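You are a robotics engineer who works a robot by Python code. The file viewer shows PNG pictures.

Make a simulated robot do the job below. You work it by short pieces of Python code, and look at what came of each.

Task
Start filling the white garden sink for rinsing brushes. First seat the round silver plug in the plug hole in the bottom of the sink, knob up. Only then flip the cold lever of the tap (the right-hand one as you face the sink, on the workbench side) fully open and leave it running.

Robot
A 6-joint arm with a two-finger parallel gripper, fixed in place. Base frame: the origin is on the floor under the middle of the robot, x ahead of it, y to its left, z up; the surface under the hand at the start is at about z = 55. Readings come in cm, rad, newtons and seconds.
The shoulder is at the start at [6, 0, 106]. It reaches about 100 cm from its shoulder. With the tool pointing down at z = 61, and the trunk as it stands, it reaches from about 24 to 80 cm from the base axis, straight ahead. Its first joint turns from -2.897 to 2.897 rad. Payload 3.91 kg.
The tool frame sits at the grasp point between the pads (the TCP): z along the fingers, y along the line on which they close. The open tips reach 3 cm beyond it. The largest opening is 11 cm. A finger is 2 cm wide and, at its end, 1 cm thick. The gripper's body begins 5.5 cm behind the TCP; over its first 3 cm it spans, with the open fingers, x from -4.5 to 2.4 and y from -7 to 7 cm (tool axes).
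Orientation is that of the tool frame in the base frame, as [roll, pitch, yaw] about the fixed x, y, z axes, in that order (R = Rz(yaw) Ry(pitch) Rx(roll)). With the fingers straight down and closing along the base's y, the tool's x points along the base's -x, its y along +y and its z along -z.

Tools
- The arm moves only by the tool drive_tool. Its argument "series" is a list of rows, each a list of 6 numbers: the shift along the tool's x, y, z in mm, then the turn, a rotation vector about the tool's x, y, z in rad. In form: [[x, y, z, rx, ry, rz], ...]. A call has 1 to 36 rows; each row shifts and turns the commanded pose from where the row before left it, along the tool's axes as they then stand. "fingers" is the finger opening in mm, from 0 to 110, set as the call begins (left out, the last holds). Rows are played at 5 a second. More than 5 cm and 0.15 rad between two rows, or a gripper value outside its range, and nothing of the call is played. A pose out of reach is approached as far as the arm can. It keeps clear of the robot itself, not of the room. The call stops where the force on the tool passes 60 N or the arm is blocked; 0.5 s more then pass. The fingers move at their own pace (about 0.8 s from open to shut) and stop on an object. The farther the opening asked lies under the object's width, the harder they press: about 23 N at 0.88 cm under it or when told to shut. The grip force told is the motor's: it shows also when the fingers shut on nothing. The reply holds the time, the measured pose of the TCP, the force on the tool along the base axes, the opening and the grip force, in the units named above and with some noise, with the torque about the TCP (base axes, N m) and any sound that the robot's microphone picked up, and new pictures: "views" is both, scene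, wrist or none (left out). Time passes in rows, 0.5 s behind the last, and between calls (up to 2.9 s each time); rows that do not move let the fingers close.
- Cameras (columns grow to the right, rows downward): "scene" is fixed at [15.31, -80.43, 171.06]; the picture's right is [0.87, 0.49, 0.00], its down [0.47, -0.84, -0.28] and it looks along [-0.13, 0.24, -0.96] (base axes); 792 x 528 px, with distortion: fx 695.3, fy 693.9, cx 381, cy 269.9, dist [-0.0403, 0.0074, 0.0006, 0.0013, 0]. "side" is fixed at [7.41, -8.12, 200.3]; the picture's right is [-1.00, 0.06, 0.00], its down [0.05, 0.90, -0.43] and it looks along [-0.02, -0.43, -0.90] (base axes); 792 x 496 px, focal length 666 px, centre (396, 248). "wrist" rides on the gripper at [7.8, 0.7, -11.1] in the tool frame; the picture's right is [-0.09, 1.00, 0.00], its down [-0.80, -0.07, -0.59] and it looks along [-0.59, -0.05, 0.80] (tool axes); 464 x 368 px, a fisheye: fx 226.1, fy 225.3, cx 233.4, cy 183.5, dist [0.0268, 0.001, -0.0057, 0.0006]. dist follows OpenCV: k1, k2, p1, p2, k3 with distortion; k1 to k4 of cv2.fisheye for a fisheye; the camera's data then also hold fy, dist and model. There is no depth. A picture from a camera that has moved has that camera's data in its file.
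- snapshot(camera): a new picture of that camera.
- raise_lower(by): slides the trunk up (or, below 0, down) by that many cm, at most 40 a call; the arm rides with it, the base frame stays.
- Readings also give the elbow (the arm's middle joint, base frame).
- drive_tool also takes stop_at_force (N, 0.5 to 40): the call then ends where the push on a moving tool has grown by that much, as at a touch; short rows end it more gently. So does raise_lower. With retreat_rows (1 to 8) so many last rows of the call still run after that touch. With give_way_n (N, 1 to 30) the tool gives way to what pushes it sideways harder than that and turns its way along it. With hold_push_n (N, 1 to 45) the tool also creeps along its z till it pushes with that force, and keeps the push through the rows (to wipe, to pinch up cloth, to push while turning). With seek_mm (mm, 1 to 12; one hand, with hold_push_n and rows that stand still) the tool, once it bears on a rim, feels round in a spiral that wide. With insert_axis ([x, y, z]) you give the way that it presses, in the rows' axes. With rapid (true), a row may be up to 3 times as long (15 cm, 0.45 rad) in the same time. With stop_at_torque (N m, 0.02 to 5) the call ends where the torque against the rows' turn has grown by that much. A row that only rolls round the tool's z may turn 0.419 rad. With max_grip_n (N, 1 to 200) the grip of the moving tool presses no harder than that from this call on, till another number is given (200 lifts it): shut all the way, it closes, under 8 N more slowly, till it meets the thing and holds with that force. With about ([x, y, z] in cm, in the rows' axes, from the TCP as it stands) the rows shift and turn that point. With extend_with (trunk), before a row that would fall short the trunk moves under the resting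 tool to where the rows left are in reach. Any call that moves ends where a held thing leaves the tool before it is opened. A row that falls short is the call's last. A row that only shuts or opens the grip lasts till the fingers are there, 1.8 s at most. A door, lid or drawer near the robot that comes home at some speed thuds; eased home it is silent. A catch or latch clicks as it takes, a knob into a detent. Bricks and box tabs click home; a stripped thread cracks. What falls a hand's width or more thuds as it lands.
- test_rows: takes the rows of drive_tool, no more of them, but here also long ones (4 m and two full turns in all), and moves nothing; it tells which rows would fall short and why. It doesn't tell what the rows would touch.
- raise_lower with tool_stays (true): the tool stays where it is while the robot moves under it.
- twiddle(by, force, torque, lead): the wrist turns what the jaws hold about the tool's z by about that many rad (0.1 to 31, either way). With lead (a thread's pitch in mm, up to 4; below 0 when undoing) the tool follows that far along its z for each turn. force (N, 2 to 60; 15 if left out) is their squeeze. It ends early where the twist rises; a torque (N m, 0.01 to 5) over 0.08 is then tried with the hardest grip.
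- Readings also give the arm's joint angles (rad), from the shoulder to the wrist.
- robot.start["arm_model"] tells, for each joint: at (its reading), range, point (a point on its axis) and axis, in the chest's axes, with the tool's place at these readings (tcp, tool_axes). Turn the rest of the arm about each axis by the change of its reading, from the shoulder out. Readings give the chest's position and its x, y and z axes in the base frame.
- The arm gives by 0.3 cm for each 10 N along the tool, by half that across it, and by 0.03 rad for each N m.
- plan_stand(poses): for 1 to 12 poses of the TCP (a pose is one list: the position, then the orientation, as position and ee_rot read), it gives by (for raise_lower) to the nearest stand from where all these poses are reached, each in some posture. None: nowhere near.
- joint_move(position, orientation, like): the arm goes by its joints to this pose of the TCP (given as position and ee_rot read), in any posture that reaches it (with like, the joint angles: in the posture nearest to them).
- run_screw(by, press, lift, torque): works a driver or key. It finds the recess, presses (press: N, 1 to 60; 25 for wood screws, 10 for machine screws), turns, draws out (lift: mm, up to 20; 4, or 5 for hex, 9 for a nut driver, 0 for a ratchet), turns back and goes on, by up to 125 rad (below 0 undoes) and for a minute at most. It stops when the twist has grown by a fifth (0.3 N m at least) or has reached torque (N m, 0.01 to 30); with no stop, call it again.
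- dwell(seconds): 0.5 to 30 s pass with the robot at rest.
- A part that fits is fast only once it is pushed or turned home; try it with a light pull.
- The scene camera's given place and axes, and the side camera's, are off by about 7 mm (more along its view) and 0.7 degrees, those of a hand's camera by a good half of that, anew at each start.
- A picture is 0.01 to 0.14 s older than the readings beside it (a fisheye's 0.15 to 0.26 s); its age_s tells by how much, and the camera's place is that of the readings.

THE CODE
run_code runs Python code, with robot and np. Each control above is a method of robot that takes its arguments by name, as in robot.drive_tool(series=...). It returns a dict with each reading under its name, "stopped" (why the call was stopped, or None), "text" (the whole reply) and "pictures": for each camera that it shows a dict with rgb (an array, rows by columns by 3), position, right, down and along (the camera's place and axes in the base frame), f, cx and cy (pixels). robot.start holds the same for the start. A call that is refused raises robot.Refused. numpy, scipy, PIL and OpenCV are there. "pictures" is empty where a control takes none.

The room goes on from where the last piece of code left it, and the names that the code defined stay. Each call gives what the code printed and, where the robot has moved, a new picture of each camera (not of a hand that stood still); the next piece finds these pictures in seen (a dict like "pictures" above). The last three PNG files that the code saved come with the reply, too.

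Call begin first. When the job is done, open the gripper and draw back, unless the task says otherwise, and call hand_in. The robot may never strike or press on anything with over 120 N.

Request:
begin()

```text
The code runs in /workdir/runs/start0.
t: 0.0
position: [28.14, -41.02, 113.48]
ee_rot: [3.14, 0.0, 3.141]
contact_force: [-0.7, -0.1, 0.9]
torque: [0.04, 0.0, -0.01]
width: 11.0
gripper_force: 0.1
joint angles: [0.935, 0.403, 0.0, 1.412, 0.0, 1.326, -0.935]
elbow: [13.59, -9.98, 147.47]
trunk travel left (down, up): [-47.5, 6.5]
chest position: [0.13, -0.2, 106.01]
chest axes: [[1.0, -0.0002, -0.0002], [0.0002, 1.0, 0.0012], [0.0002, -0.0012, 1.0]]
at 0 s; pictures: scene, wrist, side
```

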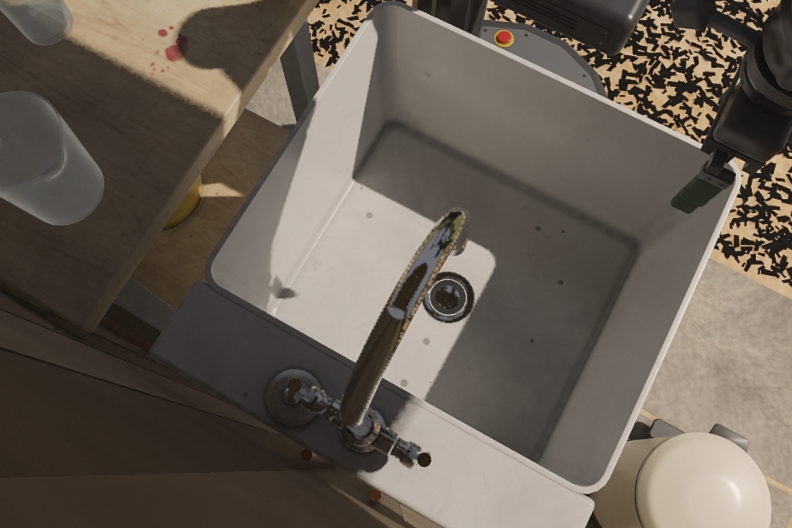

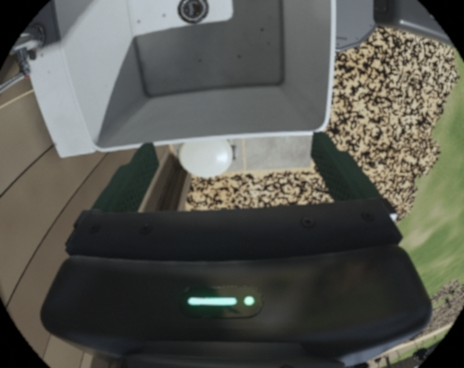

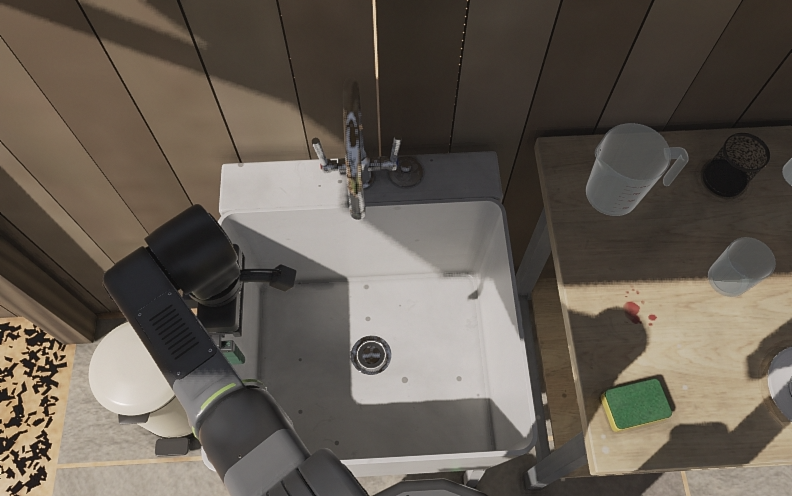

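```python
import numpy as np, cv2
from PIL import Image
s=robot.start
print({k:v for k,v in s.items() if k not in('pictures','text')})
for k,p in s['pictures'].items():
    print(k,{a:b for a,b in p.items() if a!='rgb'})
def crop(p,box,sc,name,gamma=1.0):
    im=p['rgb'] if isinstance(p,dict) else p
    im=np.asarray(im)[box[1]:box[3],box[0]:box[2]]
    im=(255*(im/255.)**gamma).astype(np.uint8)
    im=cv2.resize(im,None,fx=sc,fy=sc,interpolation=cv2.INTER_CUBIC)
    Image.fromarray(im).save(name)
P=s['pictures']
crop(P['scene'],(240,340,480,520),5,'a.png',0.6)
crop(P['side'],(290,70,450,230),6,'b.png',0.6)
crop(P['scene'],(400,250,500,350),8,'c.png',0.7)
```

```text
{'stopped': None, 't': 0.0, 'position': [28.14, -41.02, 113.48], 'ee_rot': [3.14, 0.0, 3.141], 'contact_force': [-0.7, -0.1, 0.9], 'torque': [0.04, 0.0, -0.01], 'width': 11.0, 'gripper_force': 0.1, 'joint angles': [0.935, 0.403, 0.0, 1.412, 0.0, 1.326, -0.935], 'elbow': [13.59, -9.98, 147.47], 'trunk travel left (down, up)': [-47.5, 6.5], 'chest position': [0.13, -0.2, 106.01], 'chest axes': [[1.0, -0.0002, -0.0002], [0.0002, 1.0, 0.0012], [0.0002, -0.0012, 1.0]], 'arm_model': {'at': [0.93532, 0.40369, 0.0, 1.41197, -0.00017, 1.32593, -0.93497], 'range': [[-2.86234, 2.86234], [-1.46608, 2.05949], [0.0, 0.0], [0.03491, 2.6529], [-2.86234, 2.86234], [-2.00713, 2.00713], [-3.00197, 3.00197]], 'point': [[5.98, 0.11, -17.99], [5.98, 0.13, 0.01], [8.98, -3.94, 11.88], [13.26, -9.72, 41.53], [19.18, -17.74, 33.9], [28.04, -40.73, 28.0], [28.04, -40.74, 21.0]], 'axis': [[0.0002, -0.0012, -1.0], [0.8048, 0.5936, -0.0005], [0.0, 0.0, 0.0], [0.8048, 0.5936, -0.0005], [0.576, -0.7811, -0.2413], [0.8047, 0.5936, -0.0007], [0.0001, -0.0014, -1.0]], 'slides': [False, False, False, False, False, False, False], 'tcp': [28.04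, -40.76, 7.5], 'tool_axes': [[-1.0, 0.0002, -0.0001], [0.0002, 1.0, -0.0014], [0.0001, -0.0014, -1.0]]}}
scene {'position': array([ 15.31, -80.43, 171.06]), 'right': array([0.8744, 0.4851, 0.    ]), 'down': array([ 0.466 , -0.8399, -0.2782]), 'along': array([-0.1349,  0.2432, -0.9605]), 'f': 695.3, 'cx': 381.0, 'cy': 269.9, 'fy': 693.9, 'dist': array([-0.0403,  0.0074,  0.0006,  0.0013,  0.    ]), 'model': 'radial', 'age_s': 0.042}
wrist {'position': array([ 20.32, -40.35, 124.54]), 'right': array([8.820e-02, 9.961e-01, 8.000e-04]), 'down': array([ 0.8013, -0.0714,  0.5939]), 'along': array([ 0.5917, -0.0517, -0.8045]), 'f': 226.1, 'cx': 233.4, 'cy': 183.5, 'fy': 225.3, 'dist': array([ 0.0268,  0.001 , -0.0057,  0.0006]), 'model': 'fisheye', 'age_s': 0.189}
side {'position': array([  7.41,  -8.12, 200.3 ]), 'right': array([-0.9984,  0.0565,  0.    ]), 'down': array([ 0.051 ,  0.9017, -0.4294]), 'along': array([-0.0243, -0.4288, -0.9031]), 'f': 666.2, 'cx': 396.0, 'cy': 248.0, 'age_s': 0.083}
at 0 s; pictures: a.png, b.png, c.png
```

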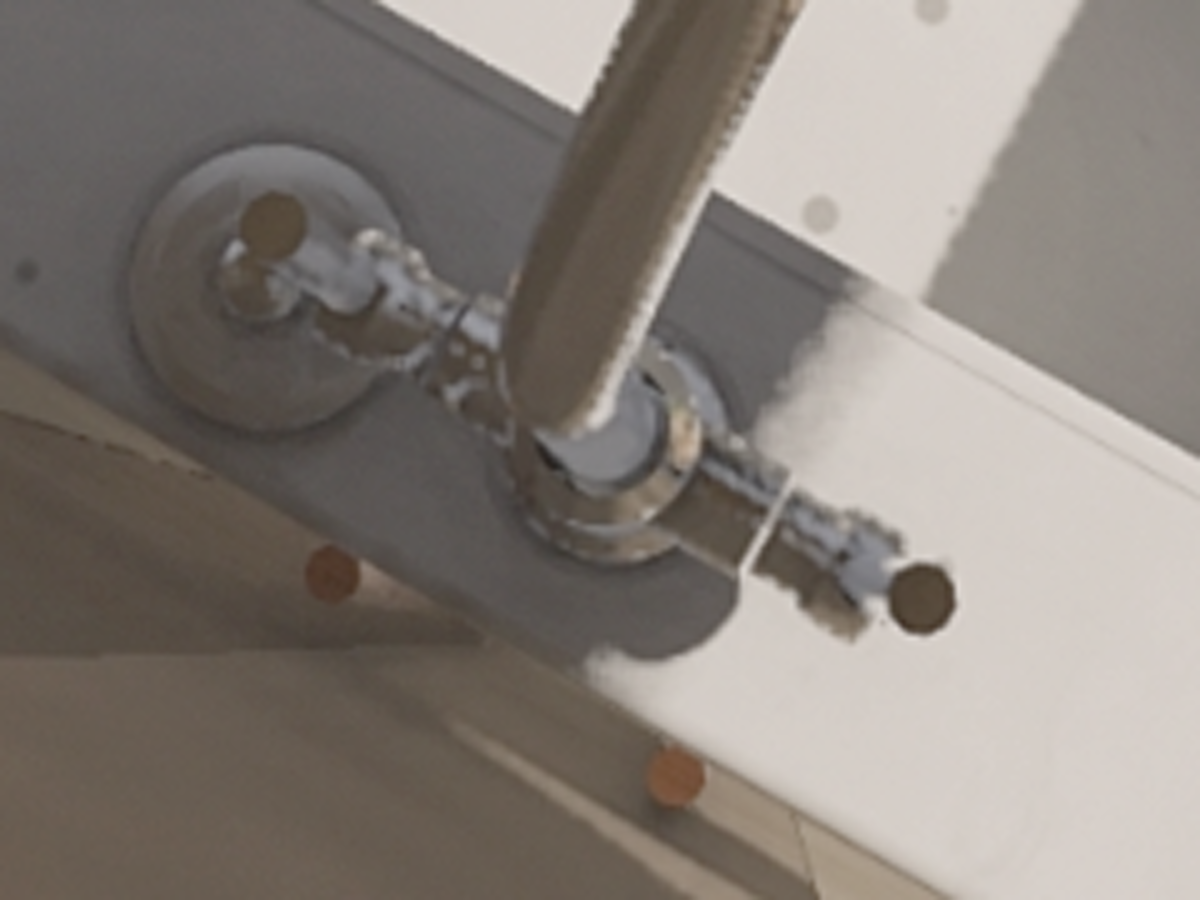

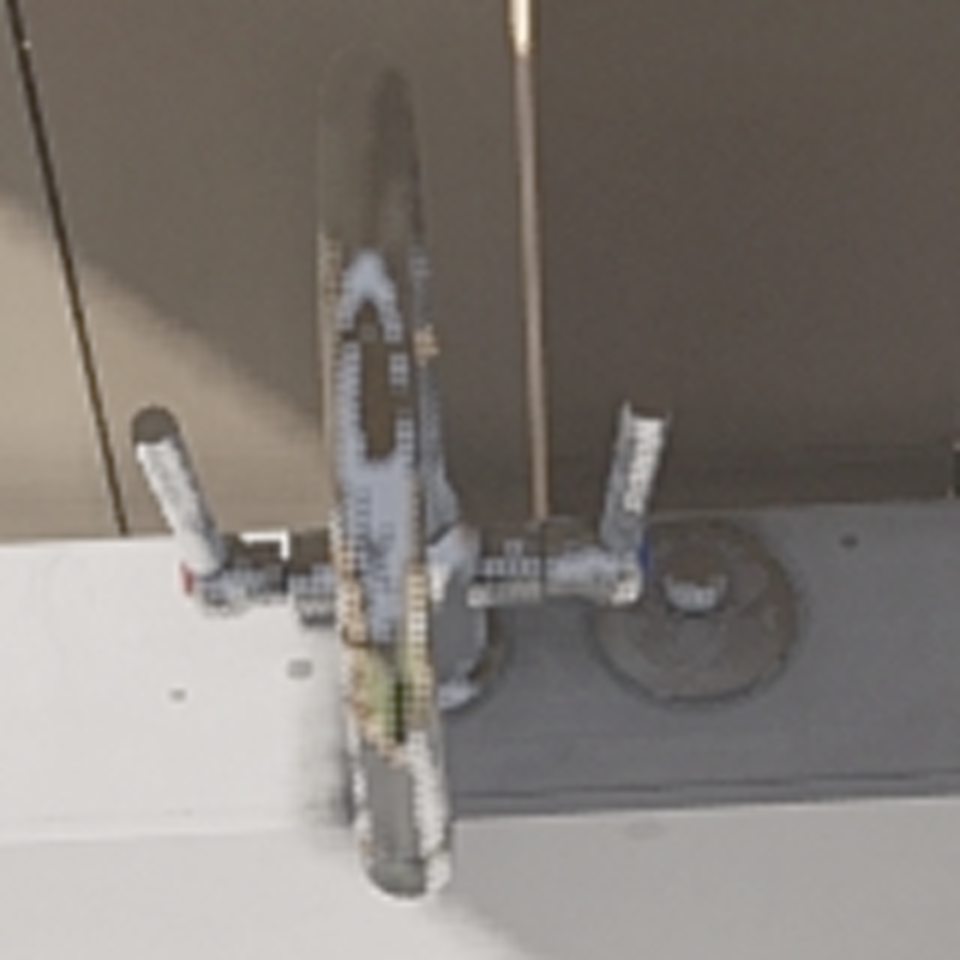

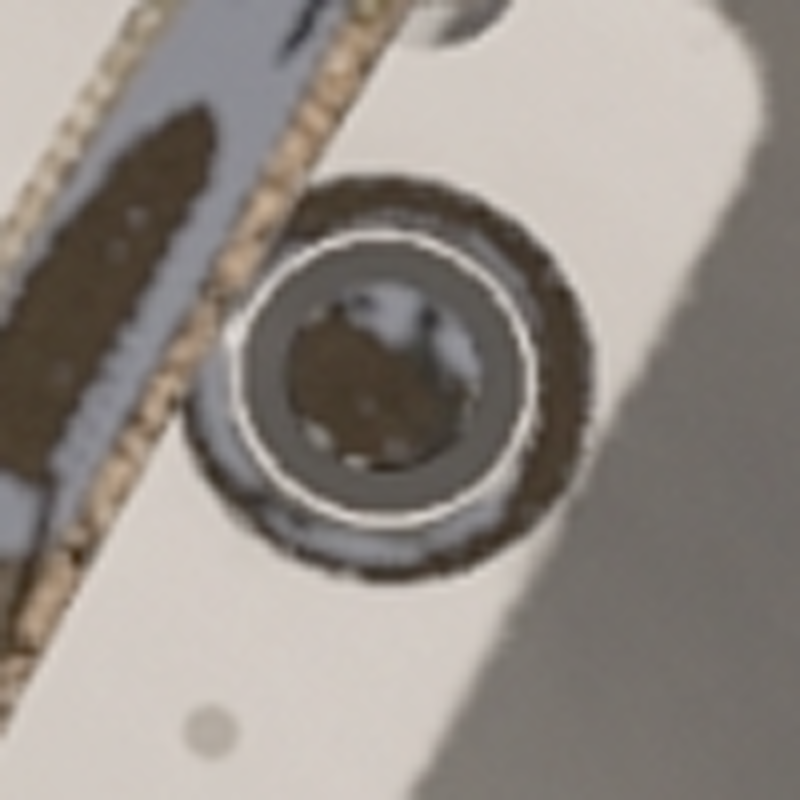

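```python
def ray(p,u,v):
    K=np.array([[p['f'],0,p['cx']],[0,p.get('fy',p['f']),p['cy']],[0,0,1.]])
    pt=np.array([[[u,v]]],float)
    m=p.get('model')
    if m=='fisheye': x,y=cv2.fisheye.undistortPoints(pt,K,np.array(p['dist']))[0,0]
    elif m=='radial': x,y=cv2.undistortPoints(pt,K,np.array(p['dist']))[0,0]
    else: x,y=(u-p['cx'])/p['f'],(v-p['cy'])/p['f']
    d=x*np.array(p['right'])+y*np.array(p['down'])+np.array(p['along'])
    return np.array(p['position'],float),d/np.linalg.norm(d)
def proj(p,X):
    X=np.atleast_2d(np.array(X,float))-p['position']
    c=np.stack([X@p['right'],X@p['down'],X@p['along']],1)
    K=np.array([[p['f'],0,p['cx']],[0,p.get('fy',p['f']),p['cy']],[0,0,1.]])
    m=p.get('model')
    if m=='fisheye':
        r=np.hypot(c[:,0],c[:,1]);th=np.arctan2(r,c[:,2]);k=p['dist']
        td=th*(1+k[0]*th**2+k[1]*th**4+k[2]*th**6+k[3]*th**8)
        s=td/np.maximum(r,1e-9)
        return np.stack([K[0,0]*c[:,0]*s+K[0,2],K[1,1]*c[:,1]*s+K[1,2]],1)
    d=np.array(p['dist']) if m=='radial' else np.zeros(5)
    return cv2.projectPoints(c,np.zeros(3),np.zeros(3),K,d)[0][:,0]
def tri(*obs):
    A=np.zeros((3,3));b=np.zeros(3);rs=[]
    for p,u,v in obs:
        o,d=ray(p,u,v);M=np.eye(3)-np.outer(d,d);A+=M;b+=M@o;rs.append((o,d))
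    X=np.linalg.solve(A,b)
    return X.round(2),[round(float(np.linalg.norm(np.cross(X-o,d))),2) for o,d in rs]
def onz(p,u,v,z):
    o,d=ray(p,u,v);return (o+d*(z-o[2])/d[2]).round(2)
S,D=P['scene'],P['side']
a=lambda x,y:(S,240+(x+.5)/5-.5,340+(y+.5)/5-.5)
b=lambda x,y:(D,290+(x+.5)/6-.5,70+(y+.5)/6-.5)
print('plug disc',tri(a(272,288),b(695,610)))
print('plug knob',tri(a(258,280),b(695,578)))
print('cold tip',tri(a(273,226),b(647,405)))
print('hot tip',tri(a(922,598),b(153,425)))
print('cold hub',tri(a(350,300),b(622,570)))
print('hot hub',tri(a(850,580),b(210,585)))
print('drain',tri((S,448.5,297),(D,371,355)))
print('spout tip',tri((S,455,240),(D,357,213)))
print('ledge corner R back',tri((S,150,353),(D,497,152)))
print('rim FR',tri((S,385,5),(D,533,452)))
print('rim BL',tri((S,597,489),(D,221,213)))
print('rim BR',tri((S,208,275),(D,501,203)))
print('spots',tri((S,369,215),(D,459,378.5)),tri((S,426,341),(D,0,0)))
print('bench corner',tri((S,92,333),(D,537,139)))
```

```text
plug disc (array([  1.89, -78.18,  87.73]), [0.33, 0.33])
plug knob (array([  1.86, -78.22,  89.63]), [0.28, 0.28])
cold tip (array([  3.42, -77.44, 100.63]), [0.2, 0.2])
hot tip (array([ 18.24, -77.5 , 100.77]), [0.24, 0.24])
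cold hub (array([  4.23, -77.63,  91.28]), [0.23, 0.23])
hot hub (array([ 17.24, -77.54,  91.78]), [0.07, 0.07])
drain (array([ 11.07, -50.24,  57.  ]), [0.51, 0.51])
spout tip (array([ 10.95, -58.41, 107.89]), [0.24, 0.24])
ledge corner R back (array([-16.8 , -82.26,  86.57]), [0.54, 0.54])
rim FR (array([-15.92, -23.65,  85.81]), [0.35, 0.35])
rim BL (array([ 37.51, -70.39,  88.7 ]), [0.27, 0.27])
rim BR (array([-16.02, -70.38,  86.68]), [0.64, 0.64])
spots (array([ -7.89, -43.86,  56.99]), [0.48, 0.48]) (array([ 28.69, -67.9 , 151.4 ]), [16.48, 16.48])
bench corner (array([-24.52, -83.82,  87.81]), [1.02, 1.02])
at 0 s; pictures: none, as the robot has not moved
```

```python
from scipy.spatial.transform import Rotation as Rot
from scipy.optimize import least_squares
last=dict(robot.start)
def RR(r=None):
    r=r or last
    return Rot.from_euler('xyz',r['ee_rot']).as_matrix()
def PP(r=None):
    r=r or last
    return np.array(r['position'],float)
def mkR(z,x):
    z=np.array(z,float);z/=np.linalg.norm(z);x=np.array(x,float);x-=z*(x@z);x/=np.linalg.norm(x)
    return np.stack([x,np.cross(z,x),z],1)
def eul(R): return Rot.from_matrix(R).as_euler('xyz').tolist()
def rows_to(p0,R0,p1,R1,step=2.0,astep=0.08):
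    p0=np.array(p0,float);p1=np.array(p1,float)
    rv=Rot.from_matrix(R0.T@R1).as_rotvec()
    n=max(1,int(np.ceil(max(np.linalg.norm(p1-p0)/step,np.linalg.norm(rv)/astep))))
    rows=[];R=R0
    for i in range(n):
        d=R.T@(p1-p0)/n*10
        rows.append([float(x) for x in list(d)+list(rv/n)])
        R=R@Rot.from_rotvec(rv/n).as_matrix()
    return rows
def rep(r):
    print({k:r.get(k) for k in('t','stopped','position','ee_rot','contact_force','torque','width','gripper_force','joint angles','elbow')})
    ex=[k for k in r if k not in('t','stopped','position','ee_rot','contact_force','torque','width','gripper_force','joint angles','elbow','pictures','text','trunk travel left (down, up)','chest position','chest axes')]
    for k in ex: print('  ',k,r[k])
def drive(rows,**kw):
    global last
    r=robot.drive_tool(series=rows,**kw);last=r;rep(r);return r
def go(p,R=None,step=2.0,astep=0.08,**kw):
    R=RR() if R is None else R
    rows=rows_to(PP(),RR(),p,R,step,astep)
    for i in range(0,len(rows),36):
        r=drive(rows[i:i+36],**kw)
        if r['stopped']: break
    return r
AM=robot.start['arm_model']
def fk(q,chest=None):
    chest=np.array(last['chest position']) if chest is None else chest
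    T=np.eye(4);pts=[]
    for i in range(7):
        pt=np.array(AM['point'][i]);ax=np.array(AM['axis'][i])
        pts.append(T[:3,:3]@pt+T[:3,3]+chest)
        if np.linalg.norm(ax)<.5: continue
        Ri=Rot.from_rotvec(ax/np.linalg.norm(ax)*(q[i]-AM['at'][i])).as_matrix()
        Ti=np.eye(4);Ti[:3,:3]=Ri;Ti[:3,3]=pt-Ri@pt;T=T@Ti
    return T[:3,:3]@np.array(AM['tcp'])+T[:3,3]+chest,T[:3,:3]@np.array(AM['tool_axes']).T,np.array(pts)
def ik(p,R,q0=None,chest=None):
    q0=np.array(last['joint angles'] if q0 is None else q0,float)
    idx=[0,1,3,4,5,6];rg=np.array(AM['range'])[idx]
    def f(x):
        q=np.zeros(7);q[idx]=x;pp,Rr,_=fk(q,chest)
        return np.r_[pp-p,30*Rot.from_matrix(Rr.T@R).as_rotvec()]
    s=least_squares(f,np.clip(q0[idx],rg[:,0]+1e-3,rg[:,1]-1e-3),bounds=(rg[:,0],rg[:,1]))
    q=np.zeros(7);q[idx]=s.x
    return q.round(3),round(float(np.linalg.norm(s.fun)),2),fk(q,chest)[2].round(1)
Rd=mkR([0,0,-1],[0,1,0])
print(ik([-6,-56,106],Rd))
r=go([-5,-42,113],Rd,step=2.5,astep=0.1)
r=go([-6,-56,106],Rd)
```

```text
(array([ 1.67 ,  0.705,  0.   ,  1.172, -0.   ,  1.267, -0.099]), 0.0, array([[ 6.100e+00, -1.000e-01,  8.800e+01],
       [ 6.100e+00, -1.000e-01,  1.060e+02],
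       [ 5.300e+00, -8.400e+00,  1.159e+02],
       [ 3.700e+00, -2.400e+01,  1.420e+02],
       [ 2.800e+00, -3.340e+01,  1.338e+02],
       [-6.000e+00, -5.600e+01,  1.265e+02],
       [-6.000e+00, -5.600e+01,  1.195e+02]]))
{'t': 4.5, 'stopped': None, 'position': [-5.02, -42.13, 112.89], 'ee_rot': [-3.141, -0.001, 1.571], 'contact_force': [0.1, 0.6, 0.1], 'torque': [0.02, 0.01, 0.01], 'width': 11.0, 'gripper_force': 0.0, 'joint angles': [1.677, 0.34, 0.0, 1.511, 0.0, 1.29, -0.106], 'elbow': [4.91, -9.44, 148.19]}
   joints allow a turn about the tool's z of [2.967, -2.793]
{'t': 6.5, 'stopped': None, 'position': [-5.92, -55.8, 106.31], 'ee_rot': [3.14, -0.003, 1.571], 'contact_force': [0.3, 0.3, 0.4], 'torque': [-0.01, -0.02, 0.03], 'width': 11.0, 'gripper_force': 0.1, 'joint angles': [1.667, 0.689, 0.0, 1.182, 0.0, 1.271, -0.098], 'elbow': [3.94, -23.48, 142.01]}
   joints allow a turn about the tool's z of [2.967, -2.793]
at 6 s; pictures: scene, wrist, side
```

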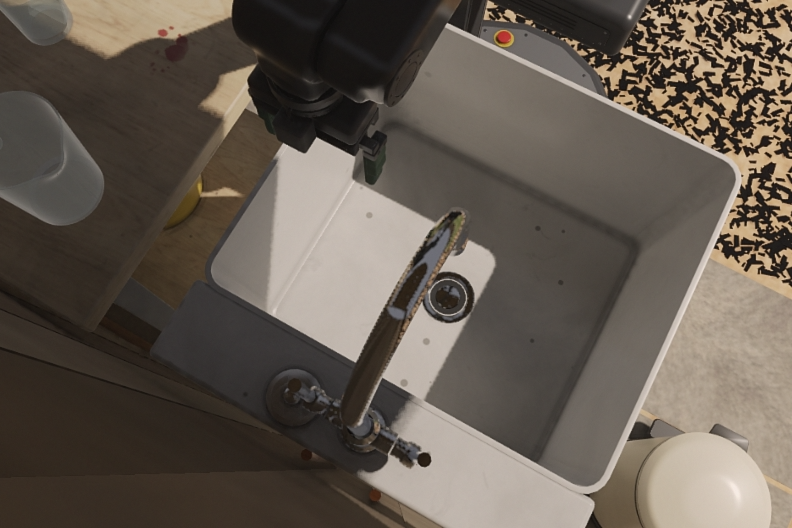

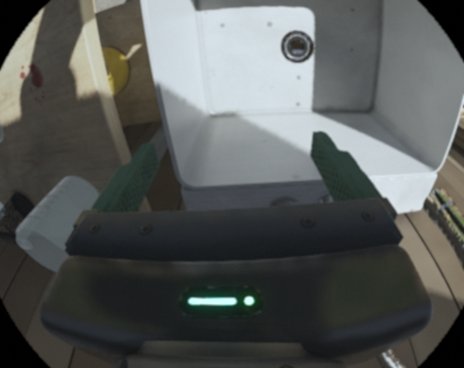

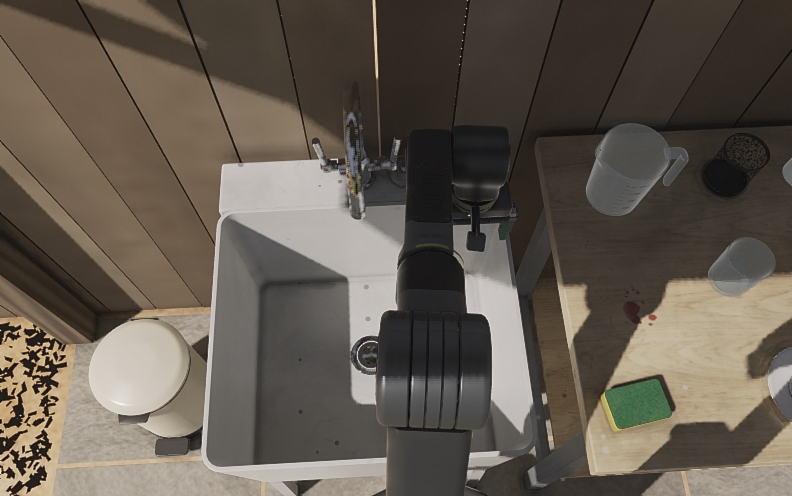

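```python
def tiltR(deg,az=0):
    # tool z leans by deg toward -y, then whole thing yawed by az about base z
    t=np.radians(deg)
    R=mkR([0,-np.sin(t),-np.cos(t)],[0,np.cos(t),-np.sin(t)])
    return Rot.from_euler('z',az,degrees=True).as_matrix()@R
for t in(30,45,55): print(ik([-5,-63,97],tiltR(t))[:2])
r=go([-5,-63,97],tiltR(45),views='wrist')
W1=r['pictures']['wrist']
crop(W1,(130,40,400,240),4,'a.png',0.8)
```

```text
(array([ 1.654,  0.791,  0.   ,  1.384,  0.096,  0.448, -0.159]), 0.0)
(array([ 1.681,  0.769,  0.   ,  1.467,  0.561,  0.146, -0.634]), 0.0)
(array([ 1.834,  0.776,  0.   ,  1.473,  1.798,  0.22 , -1.957]), 0.0)
{'t': 8.9, 'stopped': None, 'position': [-5.25, -63.07, 96.75], 'ee_rot': [-3.141, 0.79, 1.565], 'contact_force': [0.3, -0.1, -1.1], 'torque': [0.02, 0.01, 0.01], 'width': 11.0, 'gripper_force': 0.0, 'joint angles': [1.688, 0.768, 0.0, 1.468, 0.609, 0.141, -0.684], 'elbow': [2.83, -26.4, 140.24]}
   joints allow a turn about the tool's z of [3.665, -2.269]
at 9 s; pictures: scene, wrist, side, a.png
```

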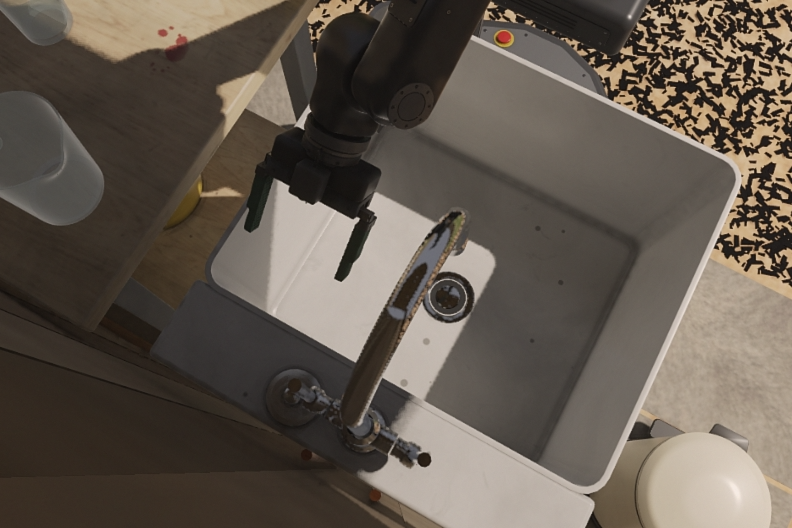

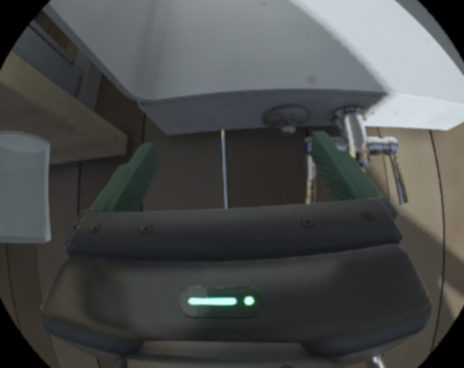

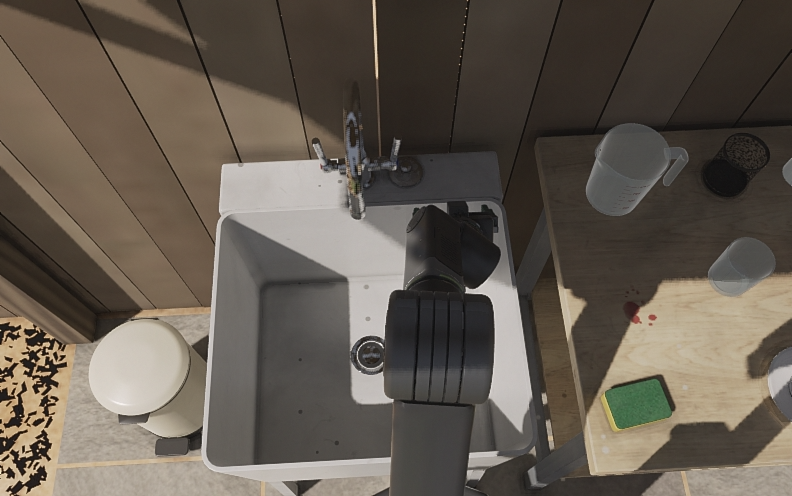

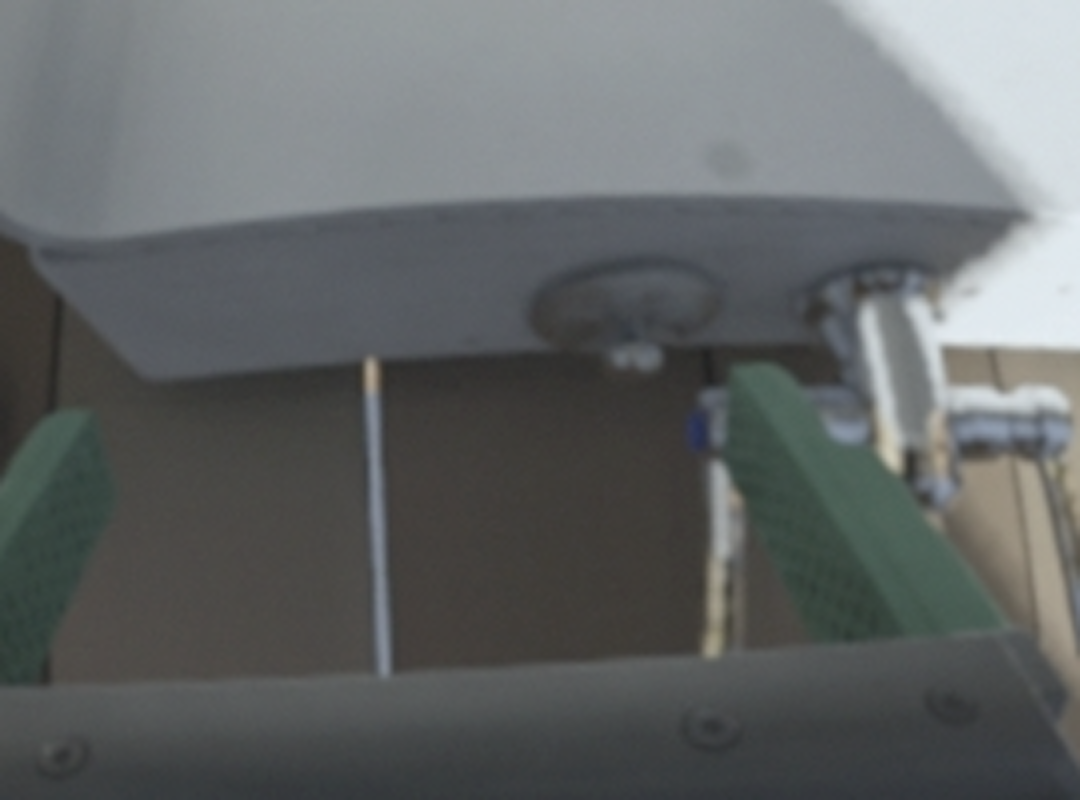

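```python
w=lambda x,y:(W1,130+(x+.5)/4-.5,40+(y+.5)/4-.5)
print('disc',tri(a(272,288),b(695,610),w(625,305)))
print('knob',tri(a(258,280),b(695,578),w(636,357)))
print('blue',tri(b(645,557),w(697,428)))
print('hot tip',tri(a(922,598),b(153,425),(W1,404,202)))
print('ledge corner',tri((S,150,353),(D,497,152),w(147,380)))
r=go([-4,-69,94],tiltR(45),fingers=30,views='wrist')
r=robot.dwell(seconds=0.5);last=r
W2=robot.snapshot(camera='wrist')['pictures']['wrist']
crop(W2,(200,60,420,240),5,'a.png',0.7)
```

```text
disc (array([  1.75, -78.47,  86.17]), [0.45, 0.69, 0.36])
knob (array([  1.77, -78.5 ,  88.15]), [0.38, 0.67, 0.38])
blue (array([  3.44, -78.49,  90.52]), [0.26, 0.26])
hot tip (array([ 18.3 , -77.81,  99.58]), [0.44, 0.47, 0.26])
ledge corner (array([-16.93, -82.51,  85.63]), [0.48, 0.74, 0.34])
{'t': 10.1, 'stopped': None, 'position': [-3.81, -68.94, 93.95], 'ee_rot': [3.14, 0.786, 1.577], 'contact_force': [0.0, 0.2, 0.8], 'torque': [-0.01, 0.01, 0.02], 'width': 2.95, 'gripper_force': 0.0, 'joint angles': [1.644, 0.906, 0.0, 1.316, 0.408, 0.145, -0.461], 'elbow': [3.54, -30.8, 136.38]}
   joints allow a turn about the tool's z of [3.491, -2.618]
at 11 s; pictures: scene, wrist, side, a.png
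```

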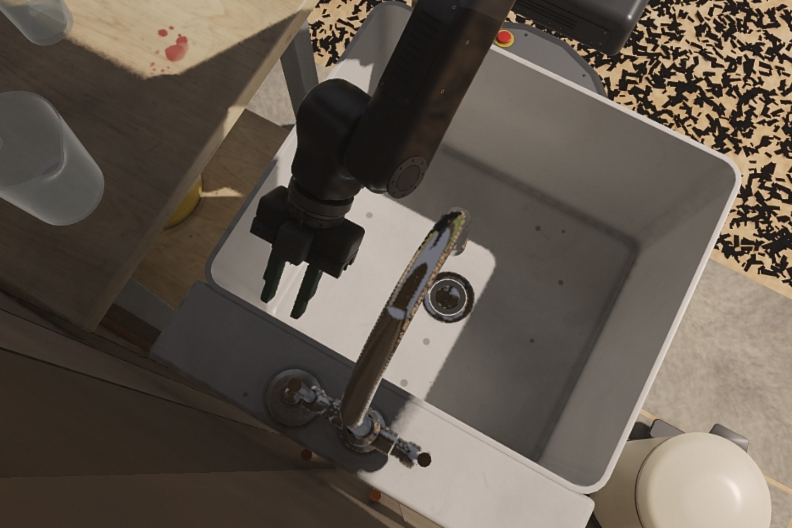

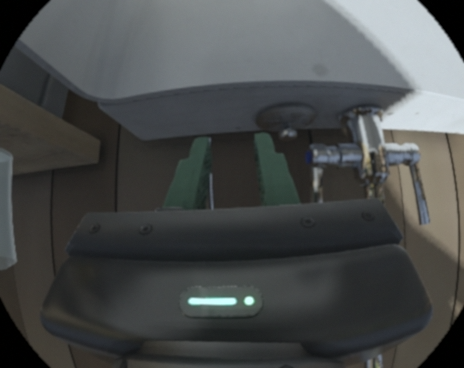

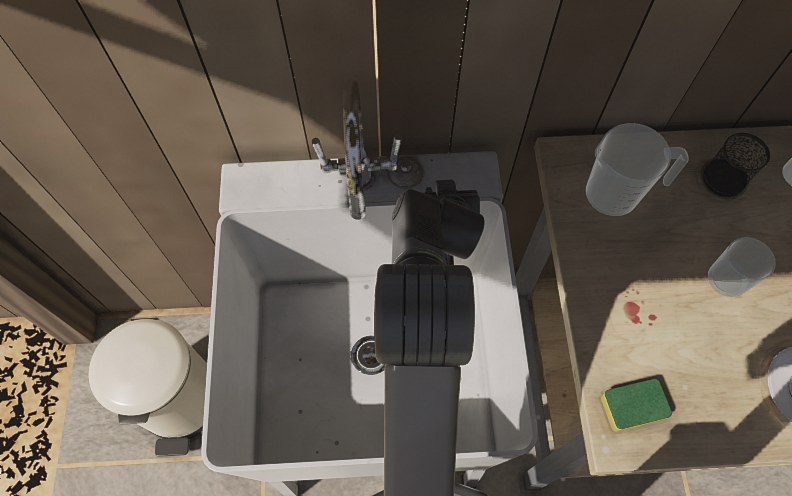

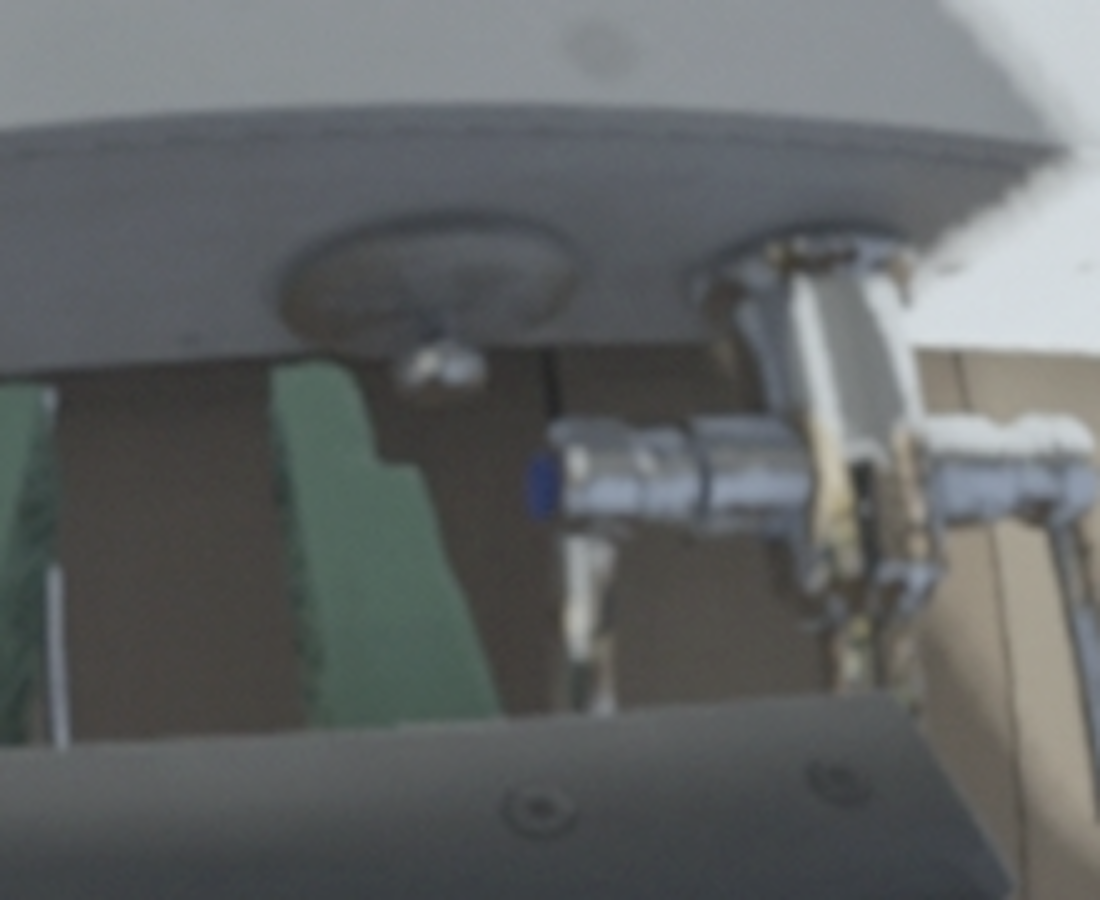

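```python
np.set_printoptions(suppress=True,precision=2,linewidth=150)
w2=lambda x,y:(W2,200+(x+.5)/5-.5,60+(y+.5)/5-.5)
print('disc',tri(a(272,288),b(695,610),w(625,305),w2(428,288)))
print('knob',tri(a(258,280),b(695,578),w(636,357),w2(442,368)))
print('blue',tri(b(645,557),w(697,428),w2(540,486)))
print('hot tip',tri(a(922,598),b(153,425),(W1,404,202),(W2,424.5,223)))
for t,az in((30,45),(35,45),(25,60),(30,30)):
    R=tiltR(t,az)
    print(t,az,ik(np.array([1.8,-78.5,88.1])-2.4*R[:,2],R)[:2], ik(np.array([11,-50.4,58])-2.4*R[:,2],R)[:2])
R=tiltR(35,45)
r=go([-6,-69,95],R,views='none')
r=go([-4.5,-72.5,94],R,views='none')
r=robot.dwell(seconds=0.5);last=r
W3=robot.snapshot(camera='wrist')['pictures']['wrist']
crop(W3,(150,50,370,230),5,'a.png',0.7)
```

```text
disc (array([  1.78, -78.49,  85.99]), [0.44, 0.78, 0.2, 0.27])
knob (array([  1.81, -78.52,  87.94]), [0.39, 0.77, 0.2, 0.3])
blue (array([  3.55, -78.42,  90.54]), [0.37, 0.15, 0.23])
hot tip (array([ 18.32, -77.84,  99.49]), [0.47, 0.51, 0.17, 0.11])
30 45 (array([ 1.66,  1.22,  0.  ,  0.62,  0.47,  1.  , -1.08]), 0.0) (array([ 1.66,  1.46,  0.  ,  1.37,  1.67,  0.4 , -2.48]), 0.0)
35 45 (array([ 1.69,  1.21,  0.  ,  0.66,  0.59,  0.95, -1.17]), 0.0) (array([ 1.71,  1.49,  0.  ,  1.38,  1.81,  0.49, -2.67]), 0.0)
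25 60 (array([ 1.66,  1.3 ,  0.  ,  0.43,  0.42,  1.24, -1.24]), 0.0) (array([ 1.59,  1.45,  0.  ,  1.3 ,  1.17,  0.41, -2.16]), 0.0)
30 30 (array([ 1.63,  1.17,  0.  ,  0.75,  0.39,  0.81, -0.79]), 0.0) (array([ 1.68,  1.47,  0.  ,  1.44,  2.16,  0.36, -2.76]), 0.0)
{'t': 13.1, 'stopped': None, 'position': [-6.1, -69.03, 95.24], 'ee_rot': [3.141, 0.606, 2.359], 'contact_force': [0.6, -0.6, -0.5], 'torque': [-0.02, 0.01, 0.03], 'width': 2.95, 'gripper_force': 0.1, 'joint angles': [1.812, 0.995, 0.0, 0.951, 0.639, 0.956, -1.342], 'elbow': [-1.58, -32.61, 133.53]}
   joints allow a turn about the tool's z of [4.363, -1.571]
{'t': 14.3, 'stopped': None, 'position': [-4.17, -72.49, 93.89], 'ee_rot': [-3.139, 0.617, 2.357], 'contact_force': [-0.6, 0.4, 0.1], 'torque': [-0.03, -0.03, -0.02], 'width': 2.95, 'gripper_force': 0.1, 'joint angles': [1.775, 1.066, 0.0, 0.845, 0.628, 0.96, -1.288], 'elbow': [-1.32, -34.32, 130.99]}
   joints allow a turn about the tool's z of [4.189, -1.745]
at 15 s; pictures: scene, wrist, side, a.png
```

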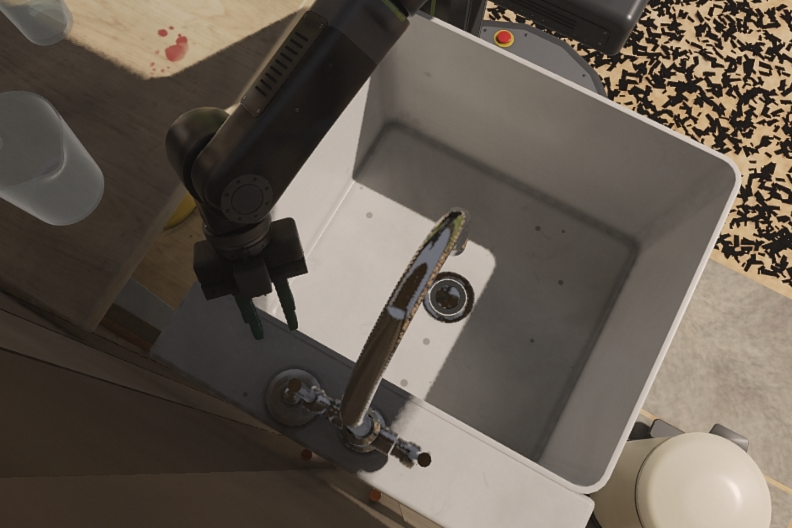

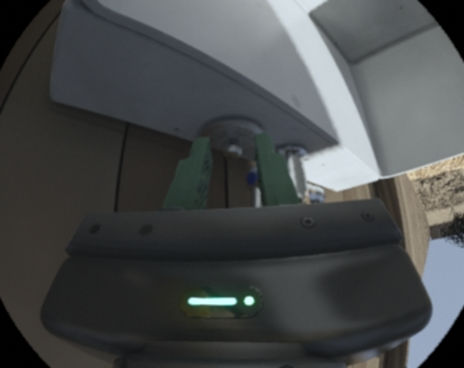

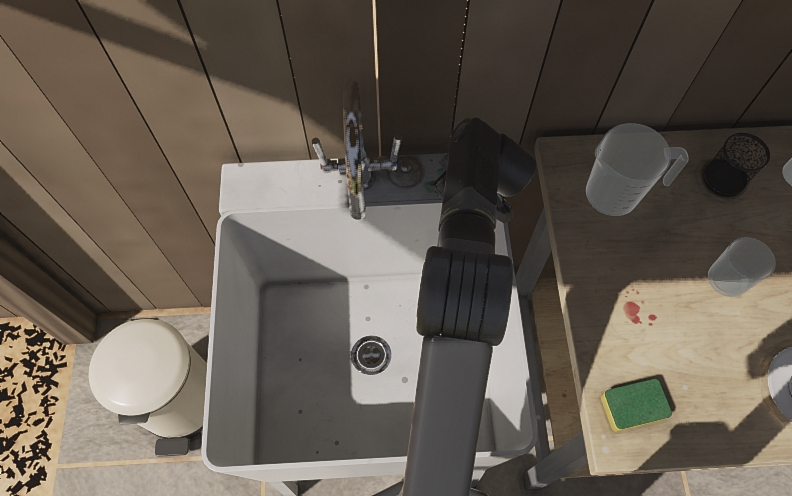

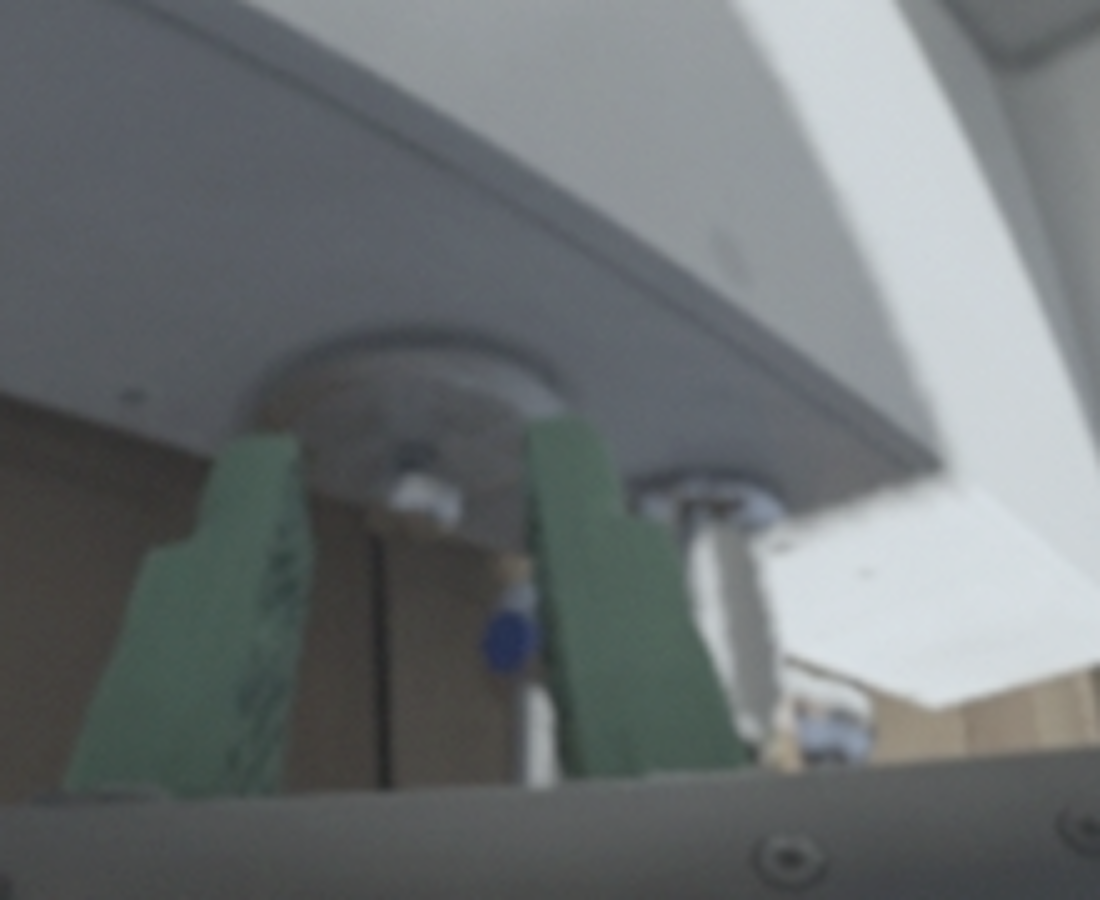

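```python
S3=seen['scene'];D3=seen['side'];st3=dict(last)
print(PP(),last['width'])
crop(S3,(220,290,340,430),7,'a.png',0.55)
crop(D3,(380,130,460,210),10,'b.png',0.55)
R=RR()
for sy in(-1,1):
    for sx in(-1,1):
        X=PP()+R@np.array([sx*1.0,sy*1.475,3.0]);print(sx,sy,X,(proj(S3,X)[0]-[220,290]+.5)*7,(proj(W3,X)[0]-[150,50]+.5)*5)
```

```text
[ -4.18 -72.49  93.91] 2.95
-1 -1 [ -3.42 -75.34  92.04] [282.52 409.21] [328.54 591.25]
1 -1 [ -4.58 -74.19  90.89] [271.66 328.16] [309.65 471.59]
-1 1 [ -1.34 -73.26  92.04] [456.92 360.8 ] [526.77 575.92]
1 1 [ -2.49 -72.1   90.88] [442.79 280.84] [520.99 454.22]
at 15 s; pictures: a.png, b.png
```

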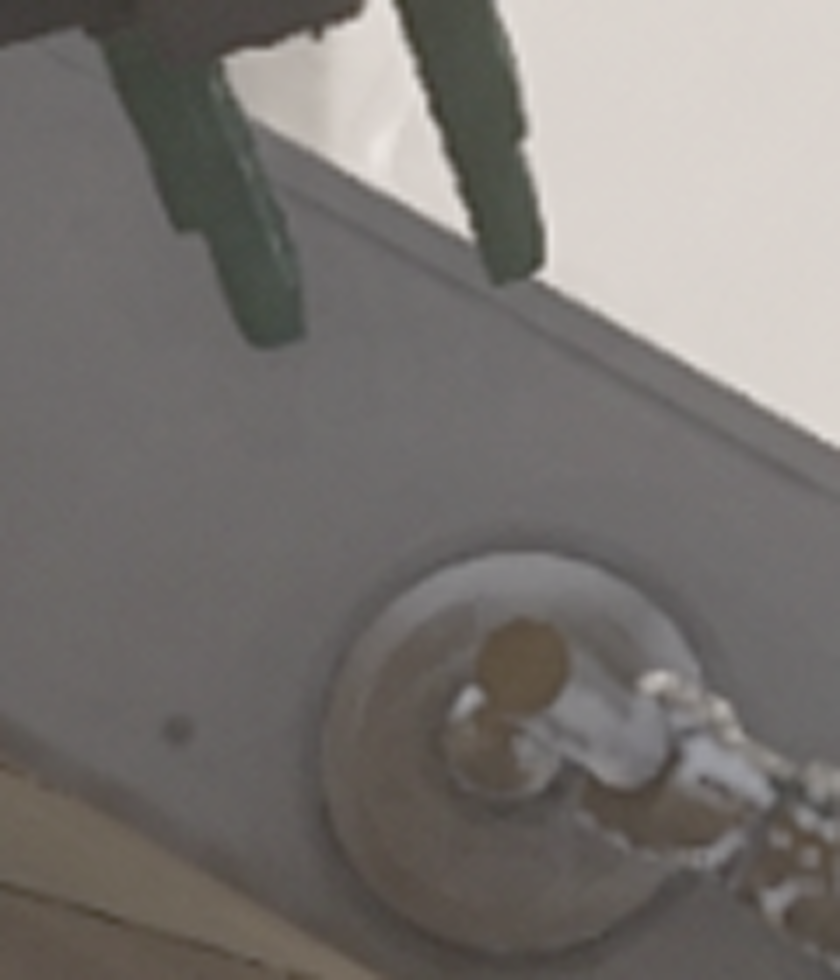

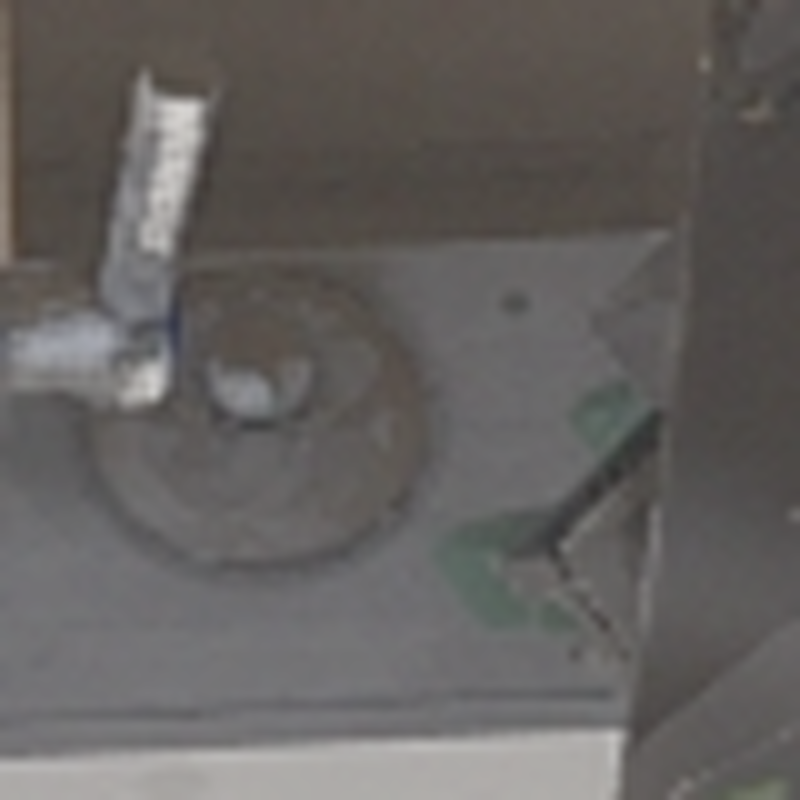

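```python
w3=lambda x,y:(W3,150+(x+.5)/5-.5,50+(y+.5)/5-.5)
s3=lambda x,y:(S3,220+(x+.5)/7-.5,290+(y+.5)/7-.5)
d3=lambda x,y:(D3,380+(x+.5)/10-.5,130+(y+.5)/10-.5)
W0=P['wrist']
def kind(p): return {'fisheye':2,'radial':0}.get(p.get('model'),1)
def corr(p,c):
    c=c[6*kind(p):6*kind(p)+6]
    M=np.stack([p['right'],p['down'],p['along']],1)
    q=dict(p);q['position']=np.array(p['position'])+M@c[:3]
    M=M@Rot.from_rotvec(c[3:]).as_matrix()
    q['right'],q['down'],q['along']=M[:,0],M[:,1],M[:,2]
    return q
OBS={
 'knob':[s3(503,742),d3(260,372),w(636,357),w2(442,368),w3(422,507)],
 'disc':[s3(522,752),d3(260,417),w(625,305),w2(428,288)],
 'blue':[d3(176,330),w(697,428),w2(540,486),w3(508,641)],
 'spot':[s3(177,730),d3(514,302),w2(190,339),w3(132,397)],
 'hottip':[a(922,598),b(153,425),(W1,404,202),(W2,424.5,223)],
 'coldtip':[s3(522,666),d3(180,78)],
 'corner':[(S,150,353),(D,497,152),w(147,380),(W2,141,139),(W3,50,99)],
 'drain':[(S,448.3,297),(D,371,355),(W0,193,9)],
 'spot2':[(S,369,215),(D,459,378.5)],
}
# tool-fixed points: (picture, u, v, state pos, state R, sx, sy*half width)
TO=[]
p3,R3=PP(st3),RR(st3)
def addtool(o,p,R,sx,y,sig=1.0): TO.append((o,p,R,sx,y,sig))
addtool(w3(295,436),p3,R3,1,-1.475);addtool(w3(528,421),p3,R3,1,1.475)
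addtool(s3(298,340),p3,R3,-1,-1.475,1.5);addtool(s3(494,287),p3,R3,-1,1.475,1.5)
def toolof(Wp):
    # tool pose from wrist picture through the nominal mount
    M3=np.stack([W3['right'],W3['down'],W3['along']],1);M=np.stack([Wp['right'],Wp['down'],Wp['along']],1)
    Rm=R3.T@M3;tm=R3.T@(W3['position']-p3)
    Rt=M@Rm.T;return Wp['position']-Rt@tm,Rt
p1,R1=toolof(W1)
addtool(w(95,412),p1,R1,1,-5.5);addtool(w(732,368),p1,R1,1,5.5)
def BA():
    names=list(OBS);X0=np.concatenate([tri(*OBS[n])[0] for n in names])
    sg=np.array(([.5,.5,.8]+[.008]*3)*2+[.3,.3,.3]+[.005]*3)
    def f(x):
        c=x[:18];hx,tz,gy=x[18:21];res=list(c/sg)+[(hx-.8)/.25,(tz-3)/.1,gy/.1]
        for i,n in enumerate(names):
            X=x[21+3*i:24+3*i]
            for p,u,v in OBS[n]: res+=list((proj(corr(p,c),X)[0]-[u,v])/0.8)
        for (p,u,v),pp,Rt,sx,y,sig in TO:
            X=pp+Rt@np.array([sx*hx,y+np.sign(y)*gy,tz]);res+=list((proj(corr(p,c),X)[0]-[u,v])/sig)
        return np.array(res)
    s=least_squares(f,np.r_[np.zeros(18),.8,3,0,X0],loss='soft_l1',f_scale=2)
    C=np.linalg.inv(s.jac.T@s.jac);sd=np.sqrt(np.diag(C))
    print('cost',s.cost,'n',len(s.fun),'max',np.abs(s.fun).max());print((s.x[:18]/sg).reshape(3,6),s.x[18:21])
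    L={}
    for i,n in enumerate(names): L[n]=s.x[21+3*i:24+3*i];print(n,L[n],sd[21+3*i:24+3*i])
    return s.x[:18],L
CC,L=BA()
```

```text
cost 15.543868055516231 n 99 max 1.7475580559838733
[[ 0.36  1.21 -0.33 -0.4  -1.02 -0.17]
 [ 0.09 -0.33 -0.05 -0.09 -0.52 -0.03]
 [ 0.04  1.5   1.18 -1.09  0.82 -0.76]] [0.88 2.94 0.12]
knob [  2.03 -79.12  88.18] [0.08 0.11 0.19]
disc [  1.97 -79.16  86.18] [0.09 0.14 0.2 ]
blue [  3.66 -78.39  91.11] [0.11 0.15 0.17]
spot [ -3.45 -81.78  86.02] [0.08 0.14 0.2 ]
hottip [ 18.6  -78.36  99.82] [0.15 0.14 0.19]
coldtip [  3.54 -78.33  99.53] [0.12 0.13 0.34]
corner [-16.71 -83.27  85.72] [0.13 0.18 0.23]
drain [ 11.2  -50.9   54.94] [0.21 0.2  0.74]
spot2 [ -8.02 -44.51  55.08] [0.26 0.22 0.76]
at 15 s; pictures: none, as the robot has not moved
```

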